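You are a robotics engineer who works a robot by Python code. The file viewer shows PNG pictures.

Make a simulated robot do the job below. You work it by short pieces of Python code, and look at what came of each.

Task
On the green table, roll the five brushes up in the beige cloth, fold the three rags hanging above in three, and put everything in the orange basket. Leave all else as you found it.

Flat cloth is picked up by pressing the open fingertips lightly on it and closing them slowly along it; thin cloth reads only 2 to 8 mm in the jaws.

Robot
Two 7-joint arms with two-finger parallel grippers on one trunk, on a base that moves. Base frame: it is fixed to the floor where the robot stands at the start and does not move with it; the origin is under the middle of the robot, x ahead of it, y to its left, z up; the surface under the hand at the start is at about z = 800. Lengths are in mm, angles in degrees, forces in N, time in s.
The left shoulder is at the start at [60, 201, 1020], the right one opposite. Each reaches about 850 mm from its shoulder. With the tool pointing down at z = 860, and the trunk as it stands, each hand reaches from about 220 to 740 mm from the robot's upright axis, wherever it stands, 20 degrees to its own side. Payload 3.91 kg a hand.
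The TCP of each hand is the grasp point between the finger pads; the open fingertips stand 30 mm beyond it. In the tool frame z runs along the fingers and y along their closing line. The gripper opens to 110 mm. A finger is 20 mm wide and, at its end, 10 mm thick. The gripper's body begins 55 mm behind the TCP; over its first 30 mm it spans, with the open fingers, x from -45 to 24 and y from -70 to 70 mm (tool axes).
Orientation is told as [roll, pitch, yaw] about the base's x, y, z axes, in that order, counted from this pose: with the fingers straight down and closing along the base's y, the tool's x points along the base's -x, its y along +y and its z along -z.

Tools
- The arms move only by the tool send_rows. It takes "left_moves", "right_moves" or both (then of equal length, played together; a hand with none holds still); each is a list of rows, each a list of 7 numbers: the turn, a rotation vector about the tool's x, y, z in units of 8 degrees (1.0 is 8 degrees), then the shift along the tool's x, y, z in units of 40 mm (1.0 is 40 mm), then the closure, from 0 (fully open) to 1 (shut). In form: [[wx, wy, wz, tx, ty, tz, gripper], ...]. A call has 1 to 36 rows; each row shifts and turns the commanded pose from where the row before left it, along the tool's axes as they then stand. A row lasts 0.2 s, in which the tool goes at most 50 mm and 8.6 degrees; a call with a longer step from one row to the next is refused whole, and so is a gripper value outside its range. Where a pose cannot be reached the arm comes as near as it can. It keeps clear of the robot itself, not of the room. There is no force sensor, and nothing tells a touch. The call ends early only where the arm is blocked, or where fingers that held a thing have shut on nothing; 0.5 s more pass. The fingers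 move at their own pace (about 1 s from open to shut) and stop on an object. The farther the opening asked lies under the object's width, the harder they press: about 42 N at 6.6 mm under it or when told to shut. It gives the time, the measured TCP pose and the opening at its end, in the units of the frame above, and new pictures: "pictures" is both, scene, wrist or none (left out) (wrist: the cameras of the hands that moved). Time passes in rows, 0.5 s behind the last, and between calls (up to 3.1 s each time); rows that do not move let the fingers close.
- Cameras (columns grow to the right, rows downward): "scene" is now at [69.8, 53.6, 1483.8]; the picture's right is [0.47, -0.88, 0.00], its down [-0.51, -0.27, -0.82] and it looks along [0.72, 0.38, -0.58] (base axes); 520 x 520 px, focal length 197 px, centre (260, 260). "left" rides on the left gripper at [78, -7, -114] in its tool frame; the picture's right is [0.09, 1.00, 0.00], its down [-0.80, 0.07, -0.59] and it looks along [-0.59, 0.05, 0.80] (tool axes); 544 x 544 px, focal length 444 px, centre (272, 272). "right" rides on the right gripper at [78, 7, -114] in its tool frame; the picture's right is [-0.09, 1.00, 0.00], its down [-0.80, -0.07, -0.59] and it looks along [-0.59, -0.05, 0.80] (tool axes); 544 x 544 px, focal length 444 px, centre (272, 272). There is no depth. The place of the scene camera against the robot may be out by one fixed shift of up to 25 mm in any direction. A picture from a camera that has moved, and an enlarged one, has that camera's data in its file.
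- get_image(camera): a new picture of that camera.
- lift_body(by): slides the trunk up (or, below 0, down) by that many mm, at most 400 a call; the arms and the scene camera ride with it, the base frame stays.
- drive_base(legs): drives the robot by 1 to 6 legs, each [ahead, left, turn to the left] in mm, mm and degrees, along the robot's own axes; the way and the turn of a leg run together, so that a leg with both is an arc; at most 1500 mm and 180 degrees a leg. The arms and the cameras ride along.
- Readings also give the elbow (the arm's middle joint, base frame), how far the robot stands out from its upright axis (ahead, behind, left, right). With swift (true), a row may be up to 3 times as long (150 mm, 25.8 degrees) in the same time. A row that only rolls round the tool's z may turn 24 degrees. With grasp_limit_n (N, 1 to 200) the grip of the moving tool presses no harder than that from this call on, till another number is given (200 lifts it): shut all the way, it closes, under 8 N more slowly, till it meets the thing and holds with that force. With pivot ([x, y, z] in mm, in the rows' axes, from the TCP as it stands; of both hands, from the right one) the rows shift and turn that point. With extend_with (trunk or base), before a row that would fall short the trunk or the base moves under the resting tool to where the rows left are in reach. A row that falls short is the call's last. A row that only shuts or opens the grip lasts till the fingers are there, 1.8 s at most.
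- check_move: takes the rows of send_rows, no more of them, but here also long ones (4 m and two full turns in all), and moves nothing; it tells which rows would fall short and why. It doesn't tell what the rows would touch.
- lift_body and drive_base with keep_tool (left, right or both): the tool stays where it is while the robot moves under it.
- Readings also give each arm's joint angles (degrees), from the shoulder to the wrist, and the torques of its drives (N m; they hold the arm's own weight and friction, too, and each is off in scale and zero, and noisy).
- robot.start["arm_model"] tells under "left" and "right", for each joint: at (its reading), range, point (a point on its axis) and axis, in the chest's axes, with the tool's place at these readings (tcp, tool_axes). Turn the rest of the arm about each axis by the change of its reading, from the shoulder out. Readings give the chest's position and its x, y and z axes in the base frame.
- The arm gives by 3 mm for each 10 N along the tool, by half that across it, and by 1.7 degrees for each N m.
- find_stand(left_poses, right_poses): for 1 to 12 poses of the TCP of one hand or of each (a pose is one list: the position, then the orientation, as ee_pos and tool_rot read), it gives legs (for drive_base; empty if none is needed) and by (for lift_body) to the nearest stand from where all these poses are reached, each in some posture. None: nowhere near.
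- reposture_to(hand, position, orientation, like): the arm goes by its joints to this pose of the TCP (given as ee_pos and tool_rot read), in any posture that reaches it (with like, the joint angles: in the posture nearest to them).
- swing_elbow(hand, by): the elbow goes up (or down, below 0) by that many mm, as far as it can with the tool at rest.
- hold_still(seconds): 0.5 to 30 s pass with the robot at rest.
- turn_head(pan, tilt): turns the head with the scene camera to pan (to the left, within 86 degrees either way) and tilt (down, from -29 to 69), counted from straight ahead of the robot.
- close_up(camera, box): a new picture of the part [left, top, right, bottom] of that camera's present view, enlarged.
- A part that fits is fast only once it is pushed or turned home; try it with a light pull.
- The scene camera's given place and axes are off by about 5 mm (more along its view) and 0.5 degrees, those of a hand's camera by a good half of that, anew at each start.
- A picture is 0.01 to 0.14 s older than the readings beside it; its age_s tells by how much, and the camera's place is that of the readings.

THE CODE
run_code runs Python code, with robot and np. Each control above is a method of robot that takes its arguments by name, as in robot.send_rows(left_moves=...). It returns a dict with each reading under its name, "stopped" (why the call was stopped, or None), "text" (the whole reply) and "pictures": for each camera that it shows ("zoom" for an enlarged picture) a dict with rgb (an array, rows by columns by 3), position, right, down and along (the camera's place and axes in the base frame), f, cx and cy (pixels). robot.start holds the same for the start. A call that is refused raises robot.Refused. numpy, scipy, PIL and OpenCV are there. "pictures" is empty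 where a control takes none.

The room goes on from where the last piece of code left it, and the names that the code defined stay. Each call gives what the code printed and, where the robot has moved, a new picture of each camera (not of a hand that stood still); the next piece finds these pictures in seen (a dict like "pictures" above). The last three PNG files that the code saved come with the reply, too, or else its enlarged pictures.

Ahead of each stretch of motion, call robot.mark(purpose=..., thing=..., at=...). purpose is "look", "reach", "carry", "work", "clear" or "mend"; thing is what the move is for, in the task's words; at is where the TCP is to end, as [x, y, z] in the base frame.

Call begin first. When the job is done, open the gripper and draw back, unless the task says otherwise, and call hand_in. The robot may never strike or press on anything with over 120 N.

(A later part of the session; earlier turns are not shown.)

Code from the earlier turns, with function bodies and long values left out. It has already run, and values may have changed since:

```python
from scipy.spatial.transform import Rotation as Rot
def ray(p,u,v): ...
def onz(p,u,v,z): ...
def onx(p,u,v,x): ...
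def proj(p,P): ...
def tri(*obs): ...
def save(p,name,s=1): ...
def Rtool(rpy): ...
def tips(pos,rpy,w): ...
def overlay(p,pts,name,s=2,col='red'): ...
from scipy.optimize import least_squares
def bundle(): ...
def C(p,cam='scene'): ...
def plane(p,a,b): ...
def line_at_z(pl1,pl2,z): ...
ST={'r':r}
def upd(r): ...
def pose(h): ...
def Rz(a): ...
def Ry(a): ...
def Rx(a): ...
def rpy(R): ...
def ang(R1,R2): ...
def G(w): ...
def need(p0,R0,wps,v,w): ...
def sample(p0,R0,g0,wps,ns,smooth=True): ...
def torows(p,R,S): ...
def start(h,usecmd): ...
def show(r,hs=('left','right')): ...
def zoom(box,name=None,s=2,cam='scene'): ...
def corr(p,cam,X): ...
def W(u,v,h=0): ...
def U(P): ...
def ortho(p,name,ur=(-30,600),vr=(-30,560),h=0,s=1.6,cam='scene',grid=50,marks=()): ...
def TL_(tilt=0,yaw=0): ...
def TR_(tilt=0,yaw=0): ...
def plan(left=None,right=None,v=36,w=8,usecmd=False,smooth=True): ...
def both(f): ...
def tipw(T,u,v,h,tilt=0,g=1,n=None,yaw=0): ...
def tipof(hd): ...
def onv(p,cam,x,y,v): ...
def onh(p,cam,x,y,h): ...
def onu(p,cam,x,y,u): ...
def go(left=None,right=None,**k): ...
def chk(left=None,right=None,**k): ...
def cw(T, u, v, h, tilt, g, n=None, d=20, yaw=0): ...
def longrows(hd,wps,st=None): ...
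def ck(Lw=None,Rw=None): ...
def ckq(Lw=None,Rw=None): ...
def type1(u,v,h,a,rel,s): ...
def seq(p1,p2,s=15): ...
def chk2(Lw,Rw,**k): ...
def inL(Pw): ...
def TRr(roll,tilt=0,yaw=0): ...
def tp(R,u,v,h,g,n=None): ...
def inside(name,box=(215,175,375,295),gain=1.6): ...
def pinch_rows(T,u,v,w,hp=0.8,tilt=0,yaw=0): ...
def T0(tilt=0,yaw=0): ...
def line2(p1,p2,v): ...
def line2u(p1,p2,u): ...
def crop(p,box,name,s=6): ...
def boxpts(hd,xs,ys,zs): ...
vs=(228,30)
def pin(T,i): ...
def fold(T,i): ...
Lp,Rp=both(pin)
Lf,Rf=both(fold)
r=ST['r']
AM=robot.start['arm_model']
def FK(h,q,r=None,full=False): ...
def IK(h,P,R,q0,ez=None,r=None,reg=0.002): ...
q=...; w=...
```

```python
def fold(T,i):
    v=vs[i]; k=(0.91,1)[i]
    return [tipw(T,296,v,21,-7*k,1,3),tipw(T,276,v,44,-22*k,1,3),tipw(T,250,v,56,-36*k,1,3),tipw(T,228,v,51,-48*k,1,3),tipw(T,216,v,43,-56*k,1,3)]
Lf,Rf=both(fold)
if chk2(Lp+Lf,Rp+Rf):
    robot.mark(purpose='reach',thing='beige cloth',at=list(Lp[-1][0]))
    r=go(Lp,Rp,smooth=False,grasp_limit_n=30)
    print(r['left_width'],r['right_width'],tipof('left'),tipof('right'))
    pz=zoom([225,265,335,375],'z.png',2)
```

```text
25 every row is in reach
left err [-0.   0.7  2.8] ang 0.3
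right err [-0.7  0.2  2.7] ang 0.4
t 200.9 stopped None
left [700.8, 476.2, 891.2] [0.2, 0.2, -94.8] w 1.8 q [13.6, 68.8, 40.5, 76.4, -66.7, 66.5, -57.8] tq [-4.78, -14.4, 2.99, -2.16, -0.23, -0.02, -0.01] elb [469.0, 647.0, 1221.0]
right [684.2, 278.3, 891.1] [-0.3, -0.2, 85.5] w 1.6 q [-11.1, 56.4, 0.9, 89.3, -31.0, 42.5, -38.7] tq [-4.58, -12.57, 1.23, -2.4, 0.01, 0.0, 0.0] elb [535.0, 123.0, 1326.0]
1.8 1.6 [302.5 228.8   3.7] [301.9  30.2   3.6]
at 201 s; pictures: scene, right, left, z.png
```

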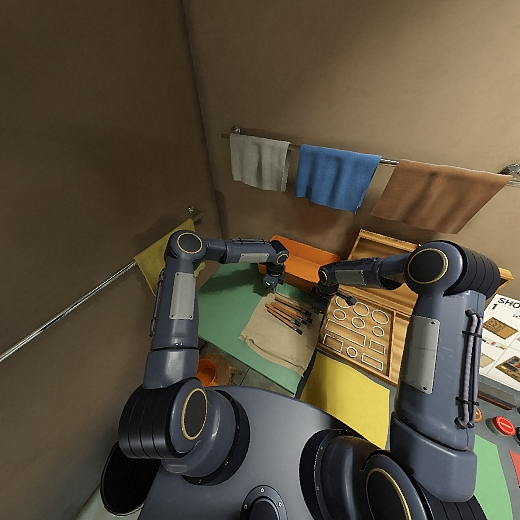

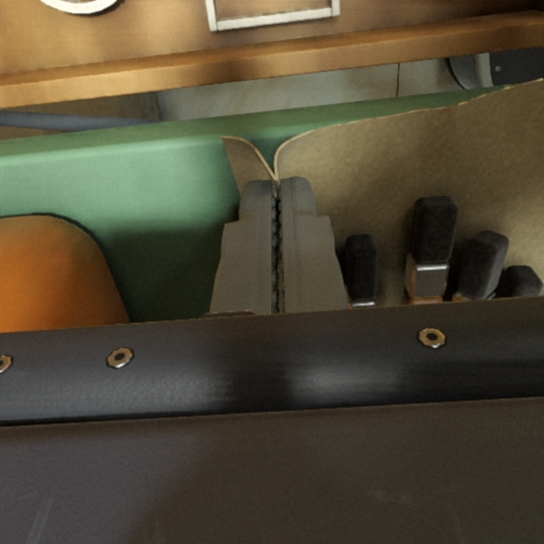

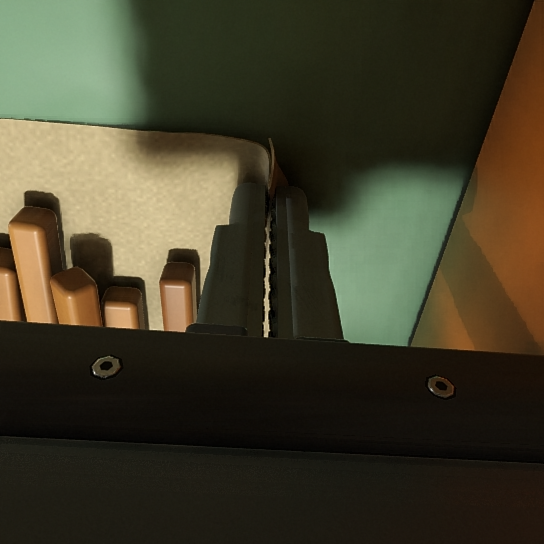

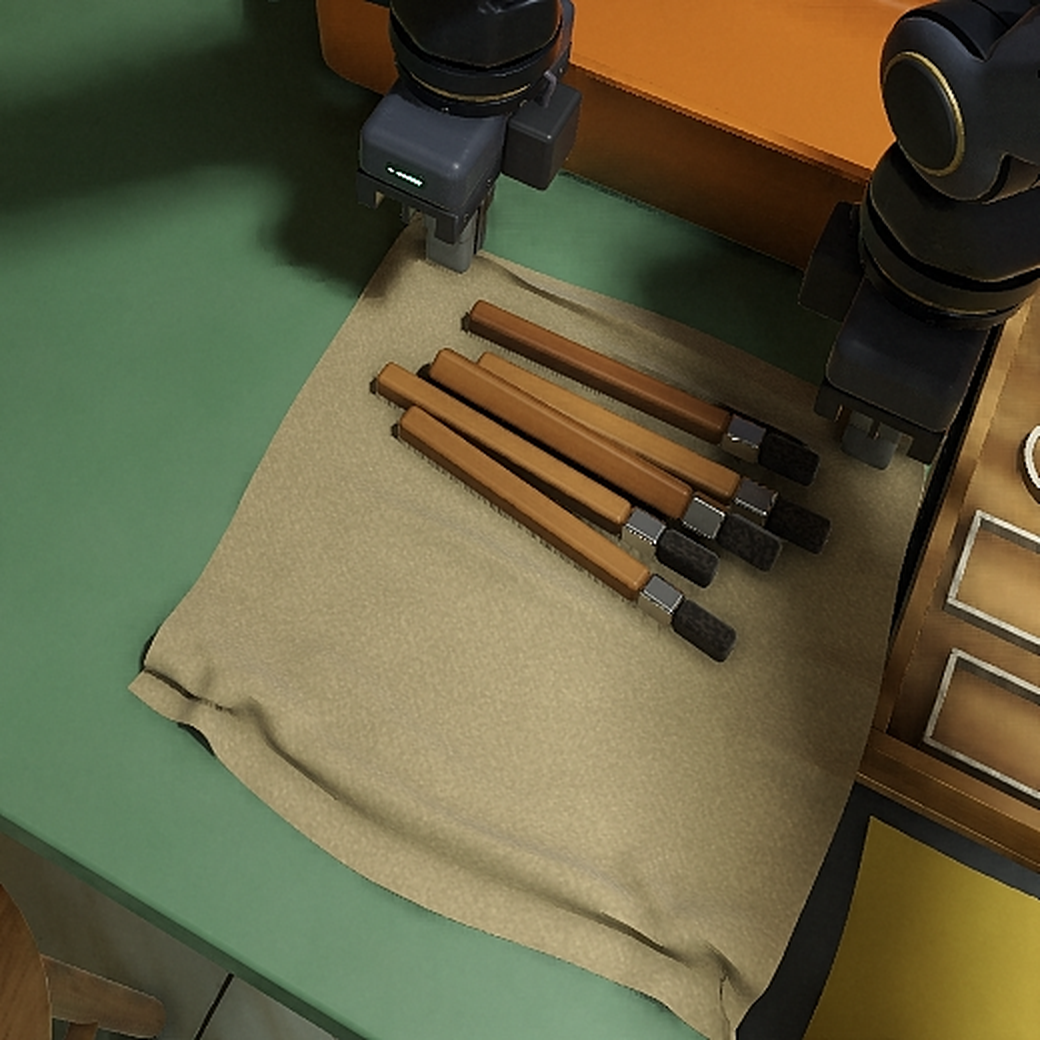

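```python
pz=zoom([250,285,320,355],'z.png',2)
ortho(pz,'o.png',(140,340),(0,260),h=13,s=4,grid=20)
```

```text
at 201 s; pictures: z.png, o.png
```

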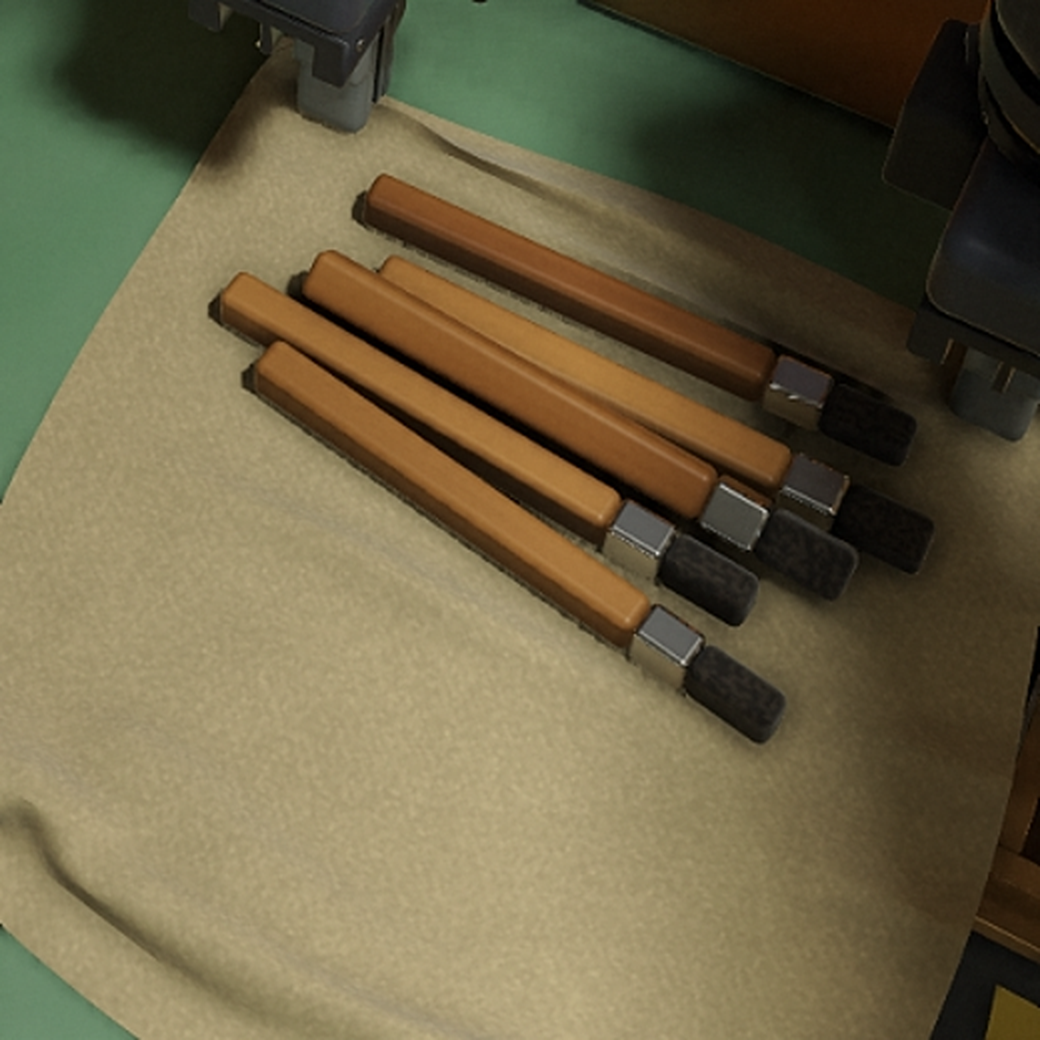

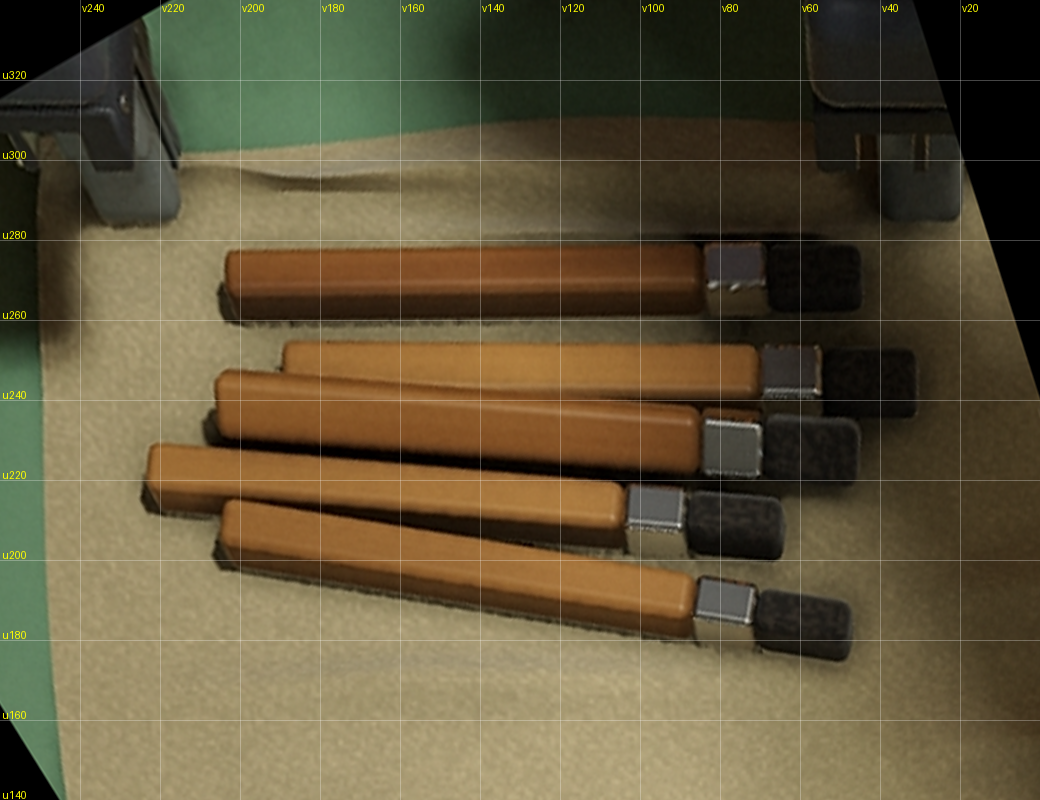

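```python
print(ST['r']['time'],tipof('left'),tipof('right'),ST['r']['left_width'],ST['r']['right_width'])
Rw=[tipw(TR_,302.5,30,5,0,G(13),1),tipw(TR_,302.5,30,20,0,G(14),1),tipw(TR_,295,36,40,0,G(25),2),tipw(TR_,240,95,42,0,G(65),3),tipw(TR_,220,116,30,0,G(74),2,-3)]
if chk2(None,Rw):
    robot.mark(purpose='mend',thing='brushes',at=list(Rw[-1][0]))
    r=go(None,Rw)
    pz=zoom([235,270,335,370],'z.png',2)
    pr=robot.get_image(camera='right')['pictures']['right']; save(pr,'r.png',2)
```

```text
200.9 [302.5 228.8   3.7] [301.9  30.2   3.6] 1.8 1.6
9 every row is in reach
right err [-2.  -0.3 -0.7] ang 0.4
t 203.1 stopped None
right [607.6, 370.2, 916.8] [-0.3, -0.2, 82.4] w 73.8 q [-26.3, 56.2, 1.2, 93.7, -28.5, 42.7, -21.6] tq [-4.76, -15.94, 1.88, -4.14, 0.03, -0.07, -0.04] elb [499.0, 183.0, 1351.0]
at 203 s; pictures: scene, right, z.png, r.png
```

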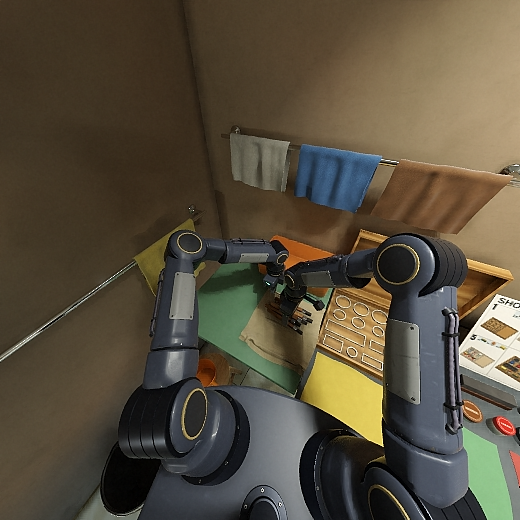

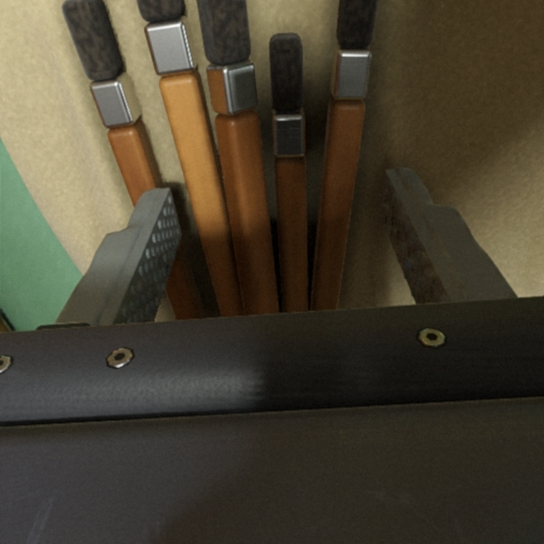

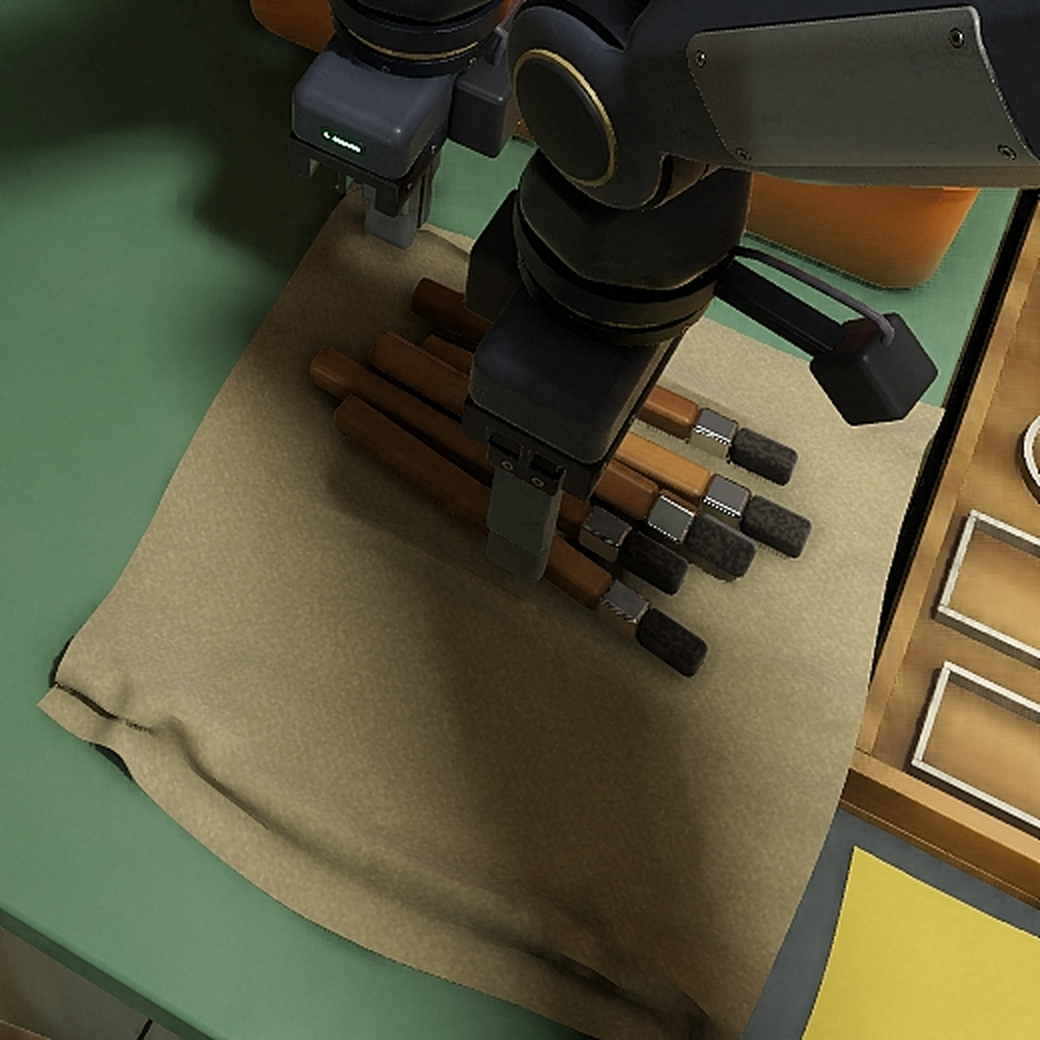

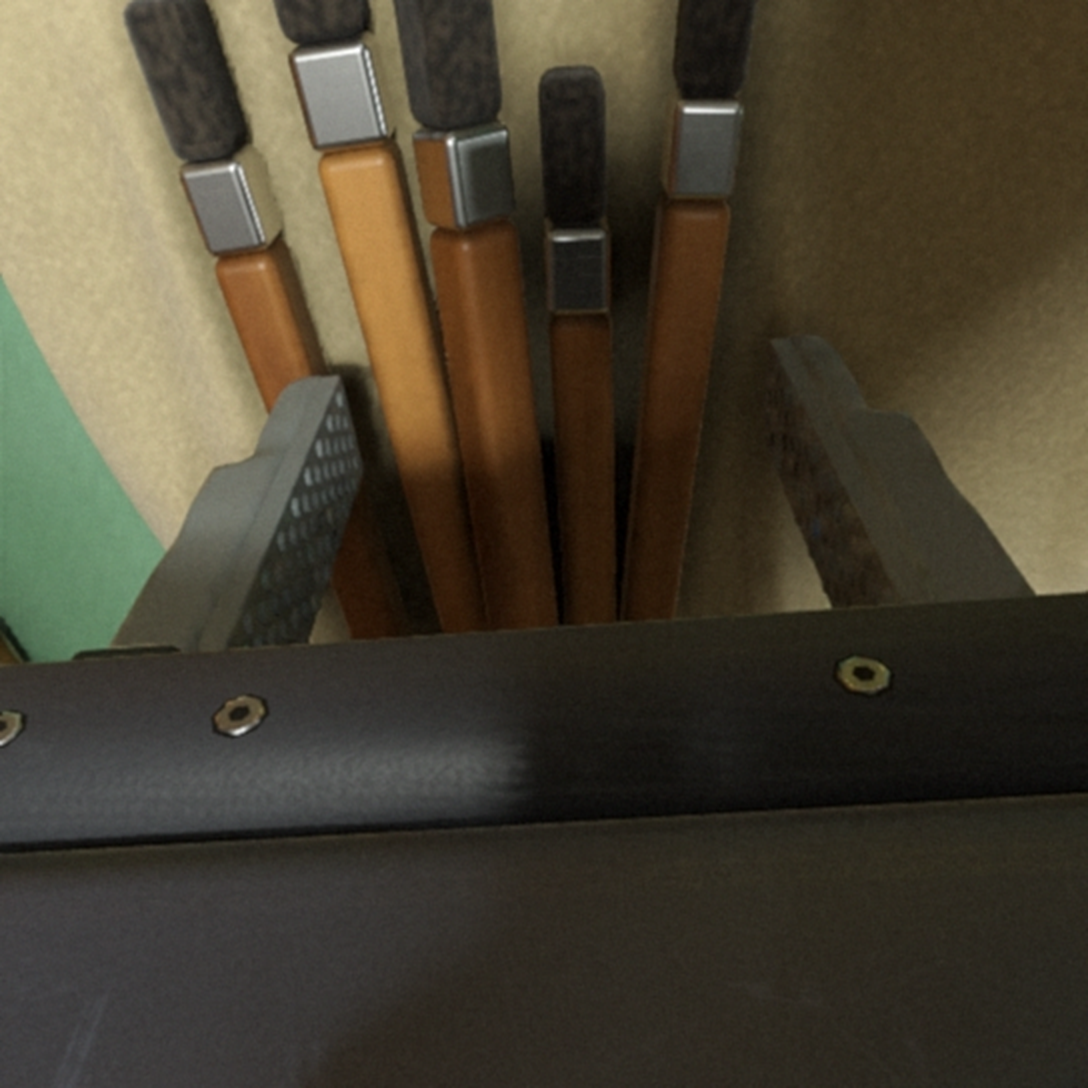

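```python
for nm,pts in {'1':[(217,262),(272,255),(262,405)],'2':[(320,165),(392,152),(355,320),(428,310),(420,560)],'3':[(432,240),(466,232),(518,228),(445,400),(535,400)],'4':[(551,320),(610,318),(560,600),(614,600)],'5':[(668,208),(729,208),(650,400),(708,400),(632,600),(676,600)]}.items():
    print(nm,[tuple(np.round(onh(pr,'right',x/2,y/2,16)[:2],1)) for x,y in pts])
print(tipof('right'), 'tip corners',onh(pr,'right',340/2,377/2,29.3),onh(pr,'right',772/2,340/2,29.3))
print('edge',[tuple(np.round(onh(pr,'right',x/2,y/2,2)[:2],1)) for x,y in [(3,275),(80,425),(163,548)]])
```

```text
1 [(np.float64(274.2), np.float64(85.3)), (np.float64(264.2), np.float64(85.5)), (np.float64(275.7), np.float64(113.6))]
2 [(np.float64(251.4), np.float64(72.3)), (np.float64(239.1), np.float64(72.1)), (np.float64(253.0), np.float64(99.3)), (np.float64(239.3), np.float64(99.3)), (np.float64(253.9), np.float64(155.5))]
3 [(np.float64(235.8), np.float64(87.0)), (np.float64(229.7), np.float64(86.6)), (np.float64(220.7), np.float64(87.2)), (np.float64(240.1), np.float64(117.7)), (np.float64(222.8), np.float64(120.2))]
4 [(np.float64(217.4), np.float64(104.5)), (np.float64(206.6), np.float64(105.7)), (np.float64(224.8), np.float64(171.4)), (np.float64(212.6), np.float64(173.2))]
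5 [(np.float64(194.9), np.float64(87.6)), (np.float64(184.6), np.float64(89.1)), (np.float64(200.6), np.float64(123.5)), (np.float64(189.5), np.float64(125.1)), (np.float64(208.5), np.float64(173.8)), (np.float64(198.6), np.float64(175.3))]
[218.2 115.7  29.3] tip corners [254.7 104.   29.3] [180.  108.   29.3]
edge [(np.float64(322.2), np.float64(85.8)), (np.float64(322.4), np.float64(119.1)), (np.float64(317.9), np.float64(153.5))]
at 203 s; pictures: none, as the robot has not moved
```

```python
Rw=[tipw(TR_,229.6,97,20,0,G(48.5),3,-4),tipw(TR_,229.6,97,20,0,G(48.5),1,-4),tipw(TR_,229.6,97,6.5,0,G(48.5),3,-4)]
robot.mark(purpose='mend',thing='brushes',at=list(Rw[-1][0]))
r=go(None,Rw,smooth=False,pictures='wrist'); save(r['pictures']['right'],'r0.png',1.5); print(tipof('right'))
if tipof('right')[2]<8:
    r=go(None,[tipw(TR_,229.6,97,6.5,0,1,1,-4)],grasp_limit_n=5)
    pz=zoom([235,270,335,370],'z.png',2)
    pr=robot.get_image(camera='right')['pictures']['right']; save(pr,'r.png',2)
```

```text
right err [-1.3 -1.2 -0.9] ang 0.1
t 204.9 stopped None
right [616.3, 349.6, 893.1] [0.0, -0.1, 81.4] w 48.8 q [-23.6, 57.8, -0.1, 94.7, -29.5, 39.4, -22.5] tq [-4.91, -15.74, 1.93, -4.36, 0.0, -0.03, -0.06] elb [511.0, 178.0, 1340.0]
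[228.4  95.8   5.6]
right err [-1.9 -0.6 -0.8] ang 0.1
t 210.3 stopped None
right [615.7, 350.2, 893.2] [0.0, -0.1, 81.5] w 24.2 q [-23.7, 57.8, -0.1, 94.7, -29.5, 39.4, -22.4] tq [-5.12, -14.82, 1.87, -3.77, 0.04, 0.03, -0.02] elb [511.0, 179.0, 1340.0]
at 211 s; pictures: scene, right, r0.png, z.png, r.png
```

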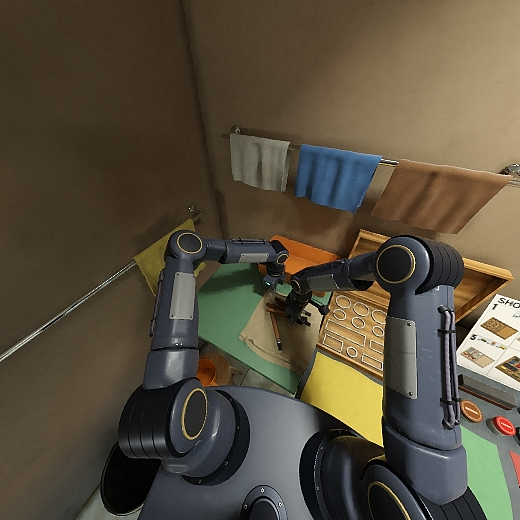

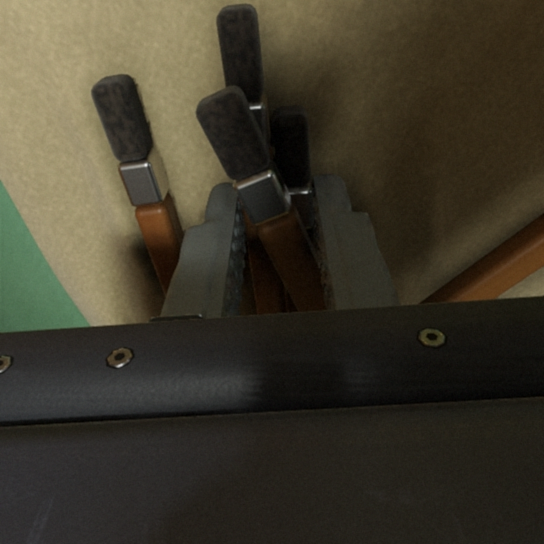

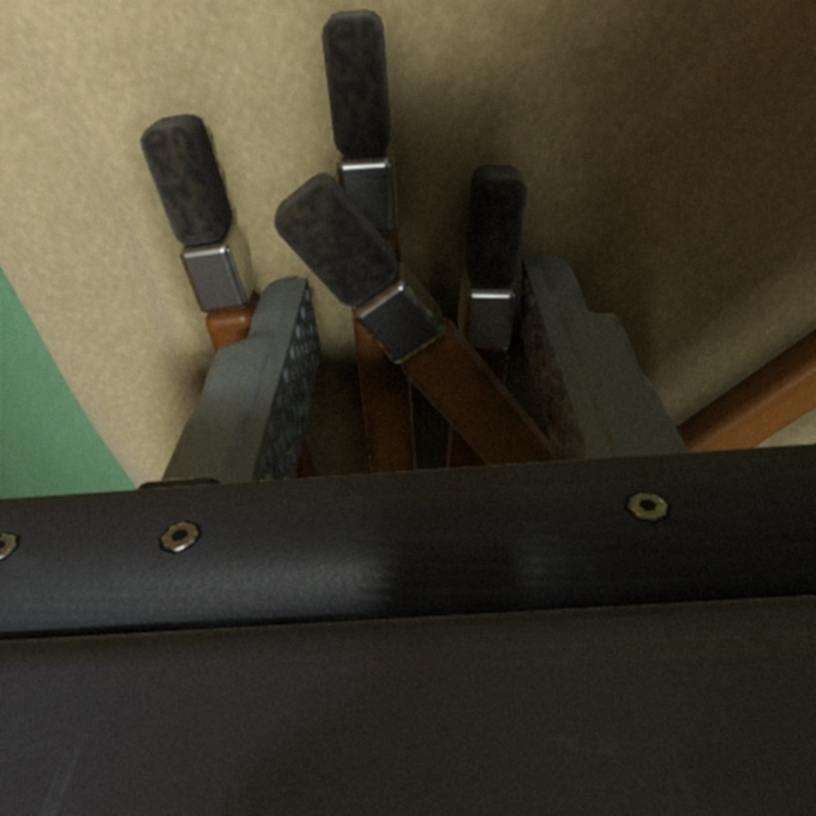

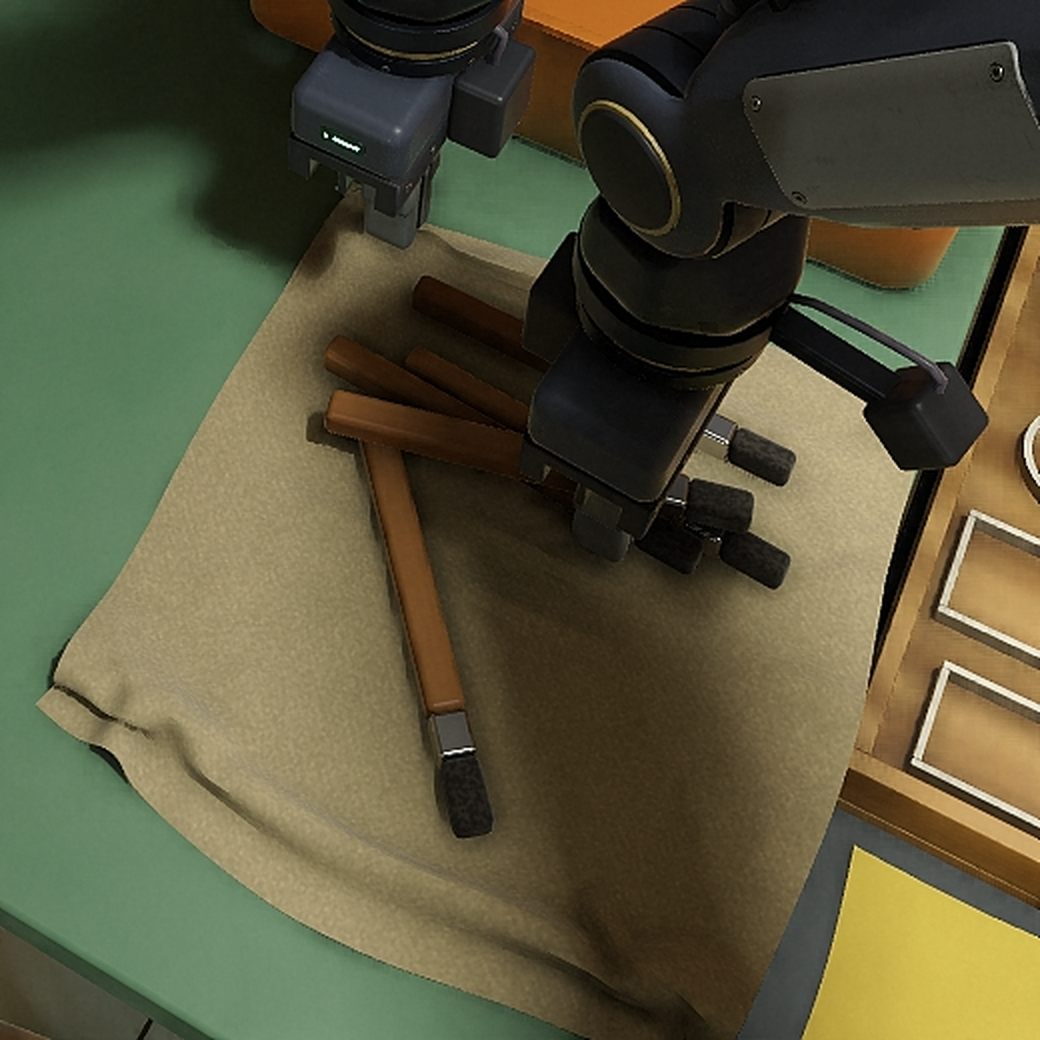

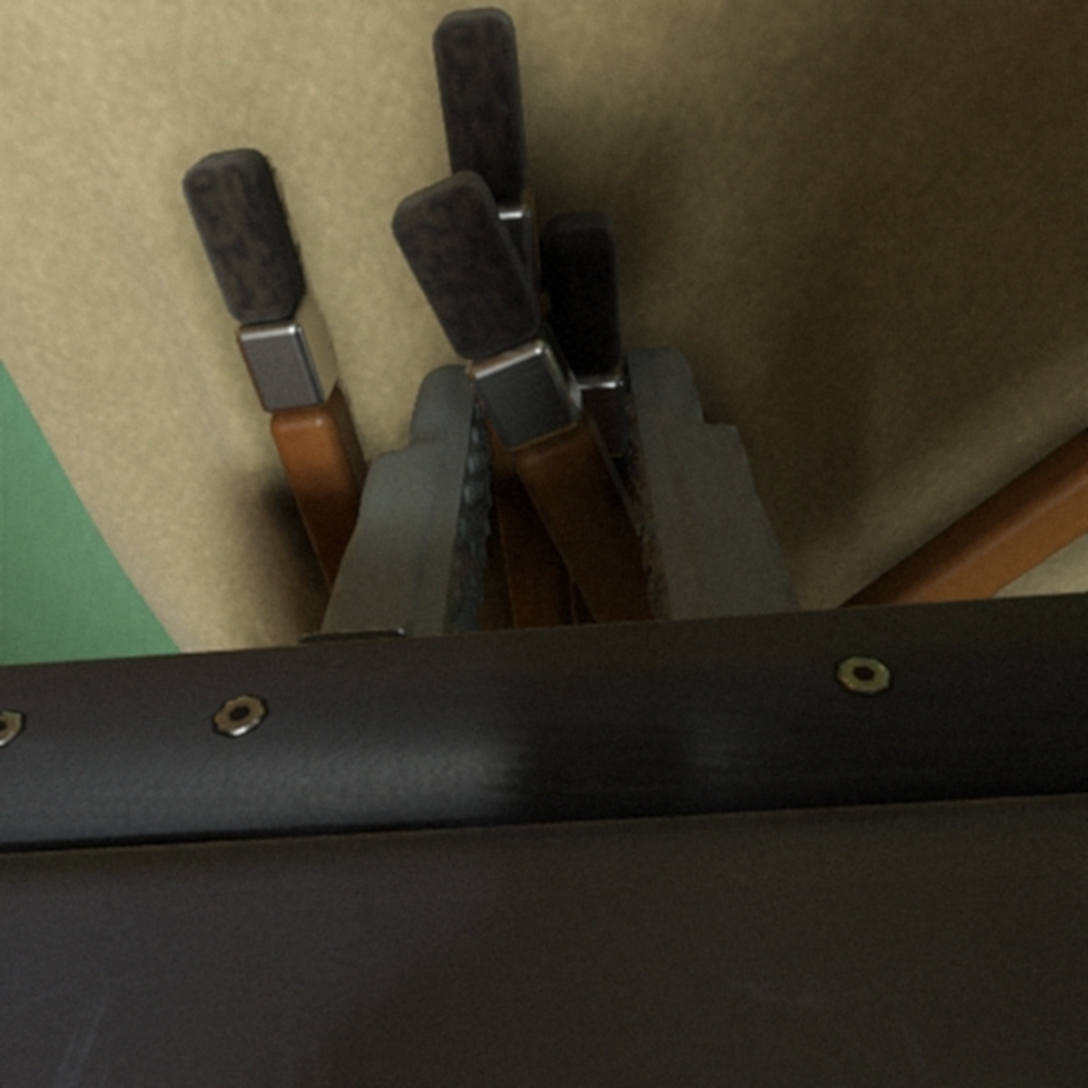

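```python
f2=lambda P:tuple(float(x) for x in np.round(P[:2],1))
for nm,x,y,h in [('3 handle',335,398,29),('3 mid',520,443,29),('3 tip',750,503,29),('5 handle',385,452,14),('5 ferrule',448,712,14),('5 tip',473,828,13),('4 handle',335,343,16),('2 handle',415,351,16),('1 handle',422,282,16),('1 tip',796,452,15),('2 tip',788,557,15)]:
    print(nm,f2(onh(pz,'scene',x/2,y/2,h)))
for nm,x,y,h in [('3 tip',430,195,29),('3 fer',550,438,29),('3 mid',625,620,29),('2 tip',473,12,15),('4 tip',578,215,15),('1 tip',222,160,15),('1 fer',300,410,16),('5a',885,602,14),('5b',1085,462,14)]:
    print(nm,f2(onh(pr,'right',x/2,y/2,h)))
pl=robot.get_image(camera='left')['pictures']['left']; save(pl,'l.png',2)
```

```text
3 handle (201.5, 203.7)
3 mid (219.2, 135.4)
3 tip (238.8, 53.1)
5 handle (198.9, 180.3)
5 ferrule (121.6, 115.9)
5 tip (91.3, 91.8)
4 handle (230.2, 218.8)
2 handle (242.7, 190.0)
1 handle (272.8, 202.0)
1 tip (275.9, 46.0)
2 tip (233.8, 34.2)
3 tip (237.3, 51.0)
3 fer (227.7, 88.9)
3 mid (220.3, 127.7)
2 tip (228.7, 33.2)
4 tip (218.9, 60.7)
1 tip (267.4, 45.1)
1 fer (268.9, 84.3)
5a (169.5, 144.8)
5b (136.8, 117.5)
at 213 s; pictures: l.png
```

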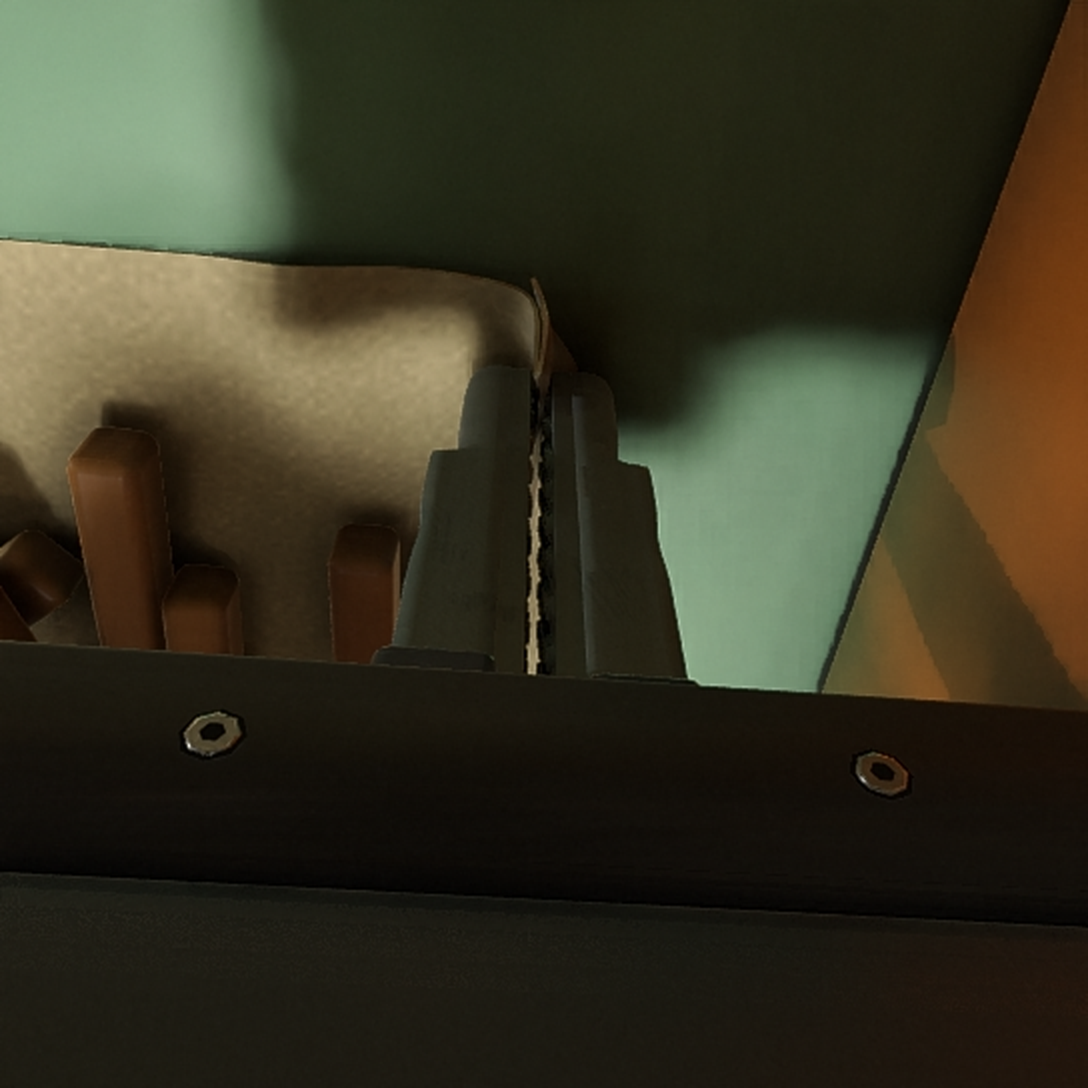

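```python
Rw=[tipw(TR_,229.6,97,6.5,0,G(33),1,-4),tipw(TR_,229,99,24,0,G(38),2,-3),tipw(TR_,240,135,25,0,G(84),4,0),tipw(TR_,242.5,141,21,0,G(84),2,0),tipw(TR_,242.5,141,7.2,0,G(84),2,0)]
if chk2(None,Rw):
    robot.mark(purpose='mend',thing='brushes',at=list(Rw[-1][0]))
    r=go(None,Rw[:-1],smooth=False,pictures='wrist',grasp_limit_n=9); pr=r['pictures']['right']; save(pr,'r0.png',2); print(tipof('right'))
    pz=zoom([235,270,335,370],'z.png',2)
```

```text
11 every row is in reach
right err [-1.2 -0.1 -1. ] ang 0.2
t 217.8 stopped None
right [632.8, 393.5, 907.5] [0.0, 0.0, 85.6] w 84.2 q [-25.2, 61.4, 2.8, 84.8, -28.5, 46.8, -26.2] tq [-5.56, -17.18, 2.15, -4.49, 0.01, -0.06, 0.0] elb [514.0, 197.0, 1327.0]
[241.3 140.8  20. ]
at 218 s; pictures: scene, right, r0.png, z.png
```

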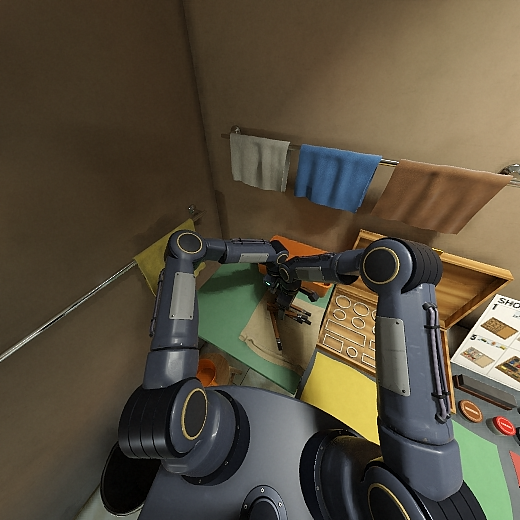

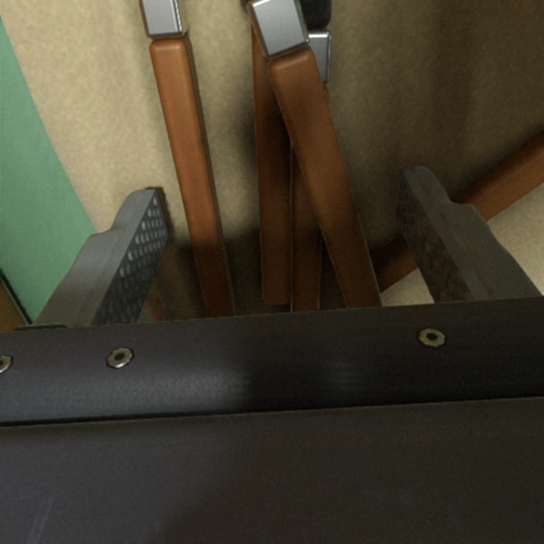

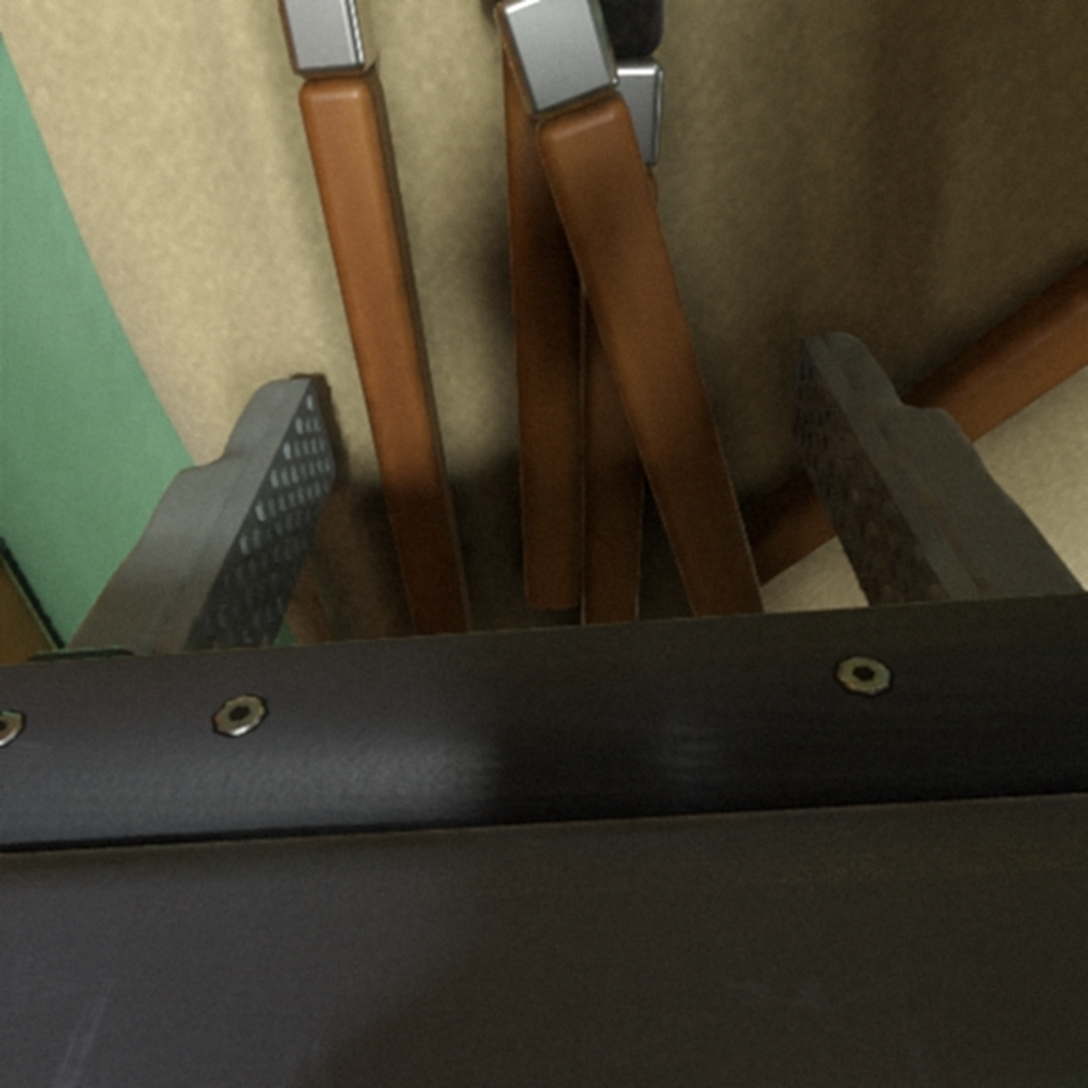

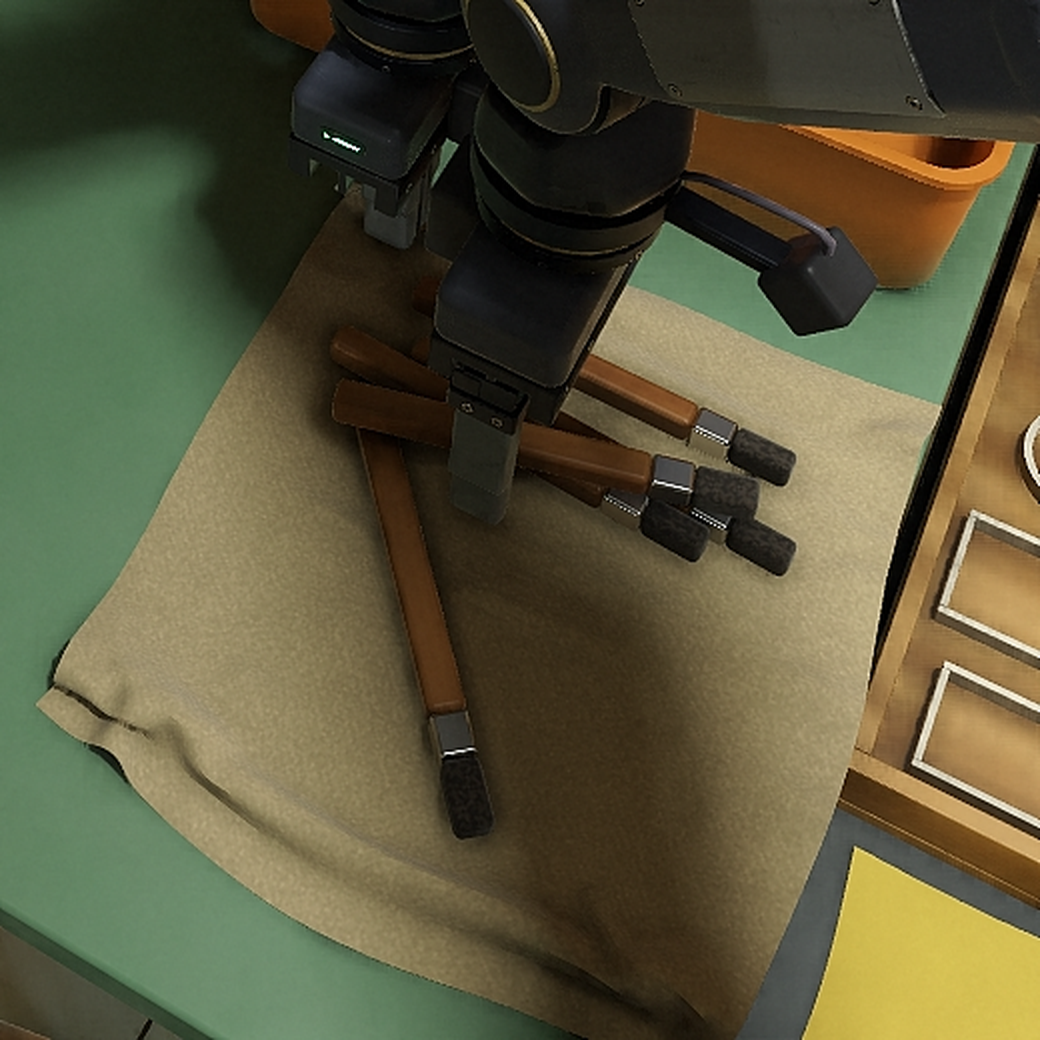

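```python
print(ST['r']['time'],tipof('right'),ST['r']['right_width'])
for nm,x,y,h in [('1 far',365,400,15),('1 far',400,560,15),('1 near',445,470,15),('2 far',517,400,15),('2 far',525,600,15),('4 near',640,560,15),('3 near',690,330,28),('3 near',722,455,28),('3 near',762,605,28),('3 far',585,290,28),('5 far',750,500,14),('5 far',910,392,14),('5 far',1085,262,14),('5 near',975,440,8)]:
    print(nm,f2(onh(pr,'right',x/2,y/2,h)))
print('tips',f2(onh(pr,'right',310/2,378/2,20)),f2(onh(pr,'right',805/2,340/2,20)))
```

```text
217.8 [241.3 140.8  20. ] 84.2
1 far (276.3, 138.5)
1 far (276.8, 175.8)
1 near (264.0, 154.8)
2 far (248.4, 141.1)
2 far (251.9, 189.0)
4 near (226.8, 180.3)
3 near (218.6, 124.6)
3 near (212.8, 148.3)
3 near (203.9, 183.7)
3 far (234.8, 116.5)
5 far (204.4, 168.0)
5 far (176.1, 146.5)
5 far (150.5, 124.6)
5 near (159.1, 161.7)
tips (283.6, 131.0) (197.9, 131.7)
at 218 s; pictures: none, as the robot has not moved
```

```python
Rw=[tipw(TR_,244.7,139,17,0,G(80),1),tipw(TR_,244.7,139,7.4,0,G(80),2),tipw(TR_,244.7,139,7.4,0,G(58),3),tipw(TR_,244.7,139,7.4,0,G(41),4),tipw(TR_,244.7,139,7.4,0,G(33),2)]
robot.mark(purpose='mend',thing='brushes',at=list(Rw[-1][0]))
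r=go(None,Rw,smooth=False,pictures='wrist',grasp_limit_n=9); pr=r['pictures']['right']; save(pr,'r0.png',2); print(tipof('right'))
pz=zoom([235,270,335,370],'z.png',2)
```

```text
right err [-1.6 -0.5 -0.5] ang 0.2
t 222.6 stopped None
right [634.5, 390.9, 894.4] [0.0, -0.1, 85.6] w 36.3 q [-24.6, 62.8, 2.4, 84.7, -28.9, 45.2, -26.4] tq [-5.41, -15.73, 1.93, -4.55, 0.04, 0.2, -0.02] elb [518.0, 199.0, 1320.0]
[243.2 138.4   6.9]
at 223 s; pictures: scene, right, r0.png, z.png
```

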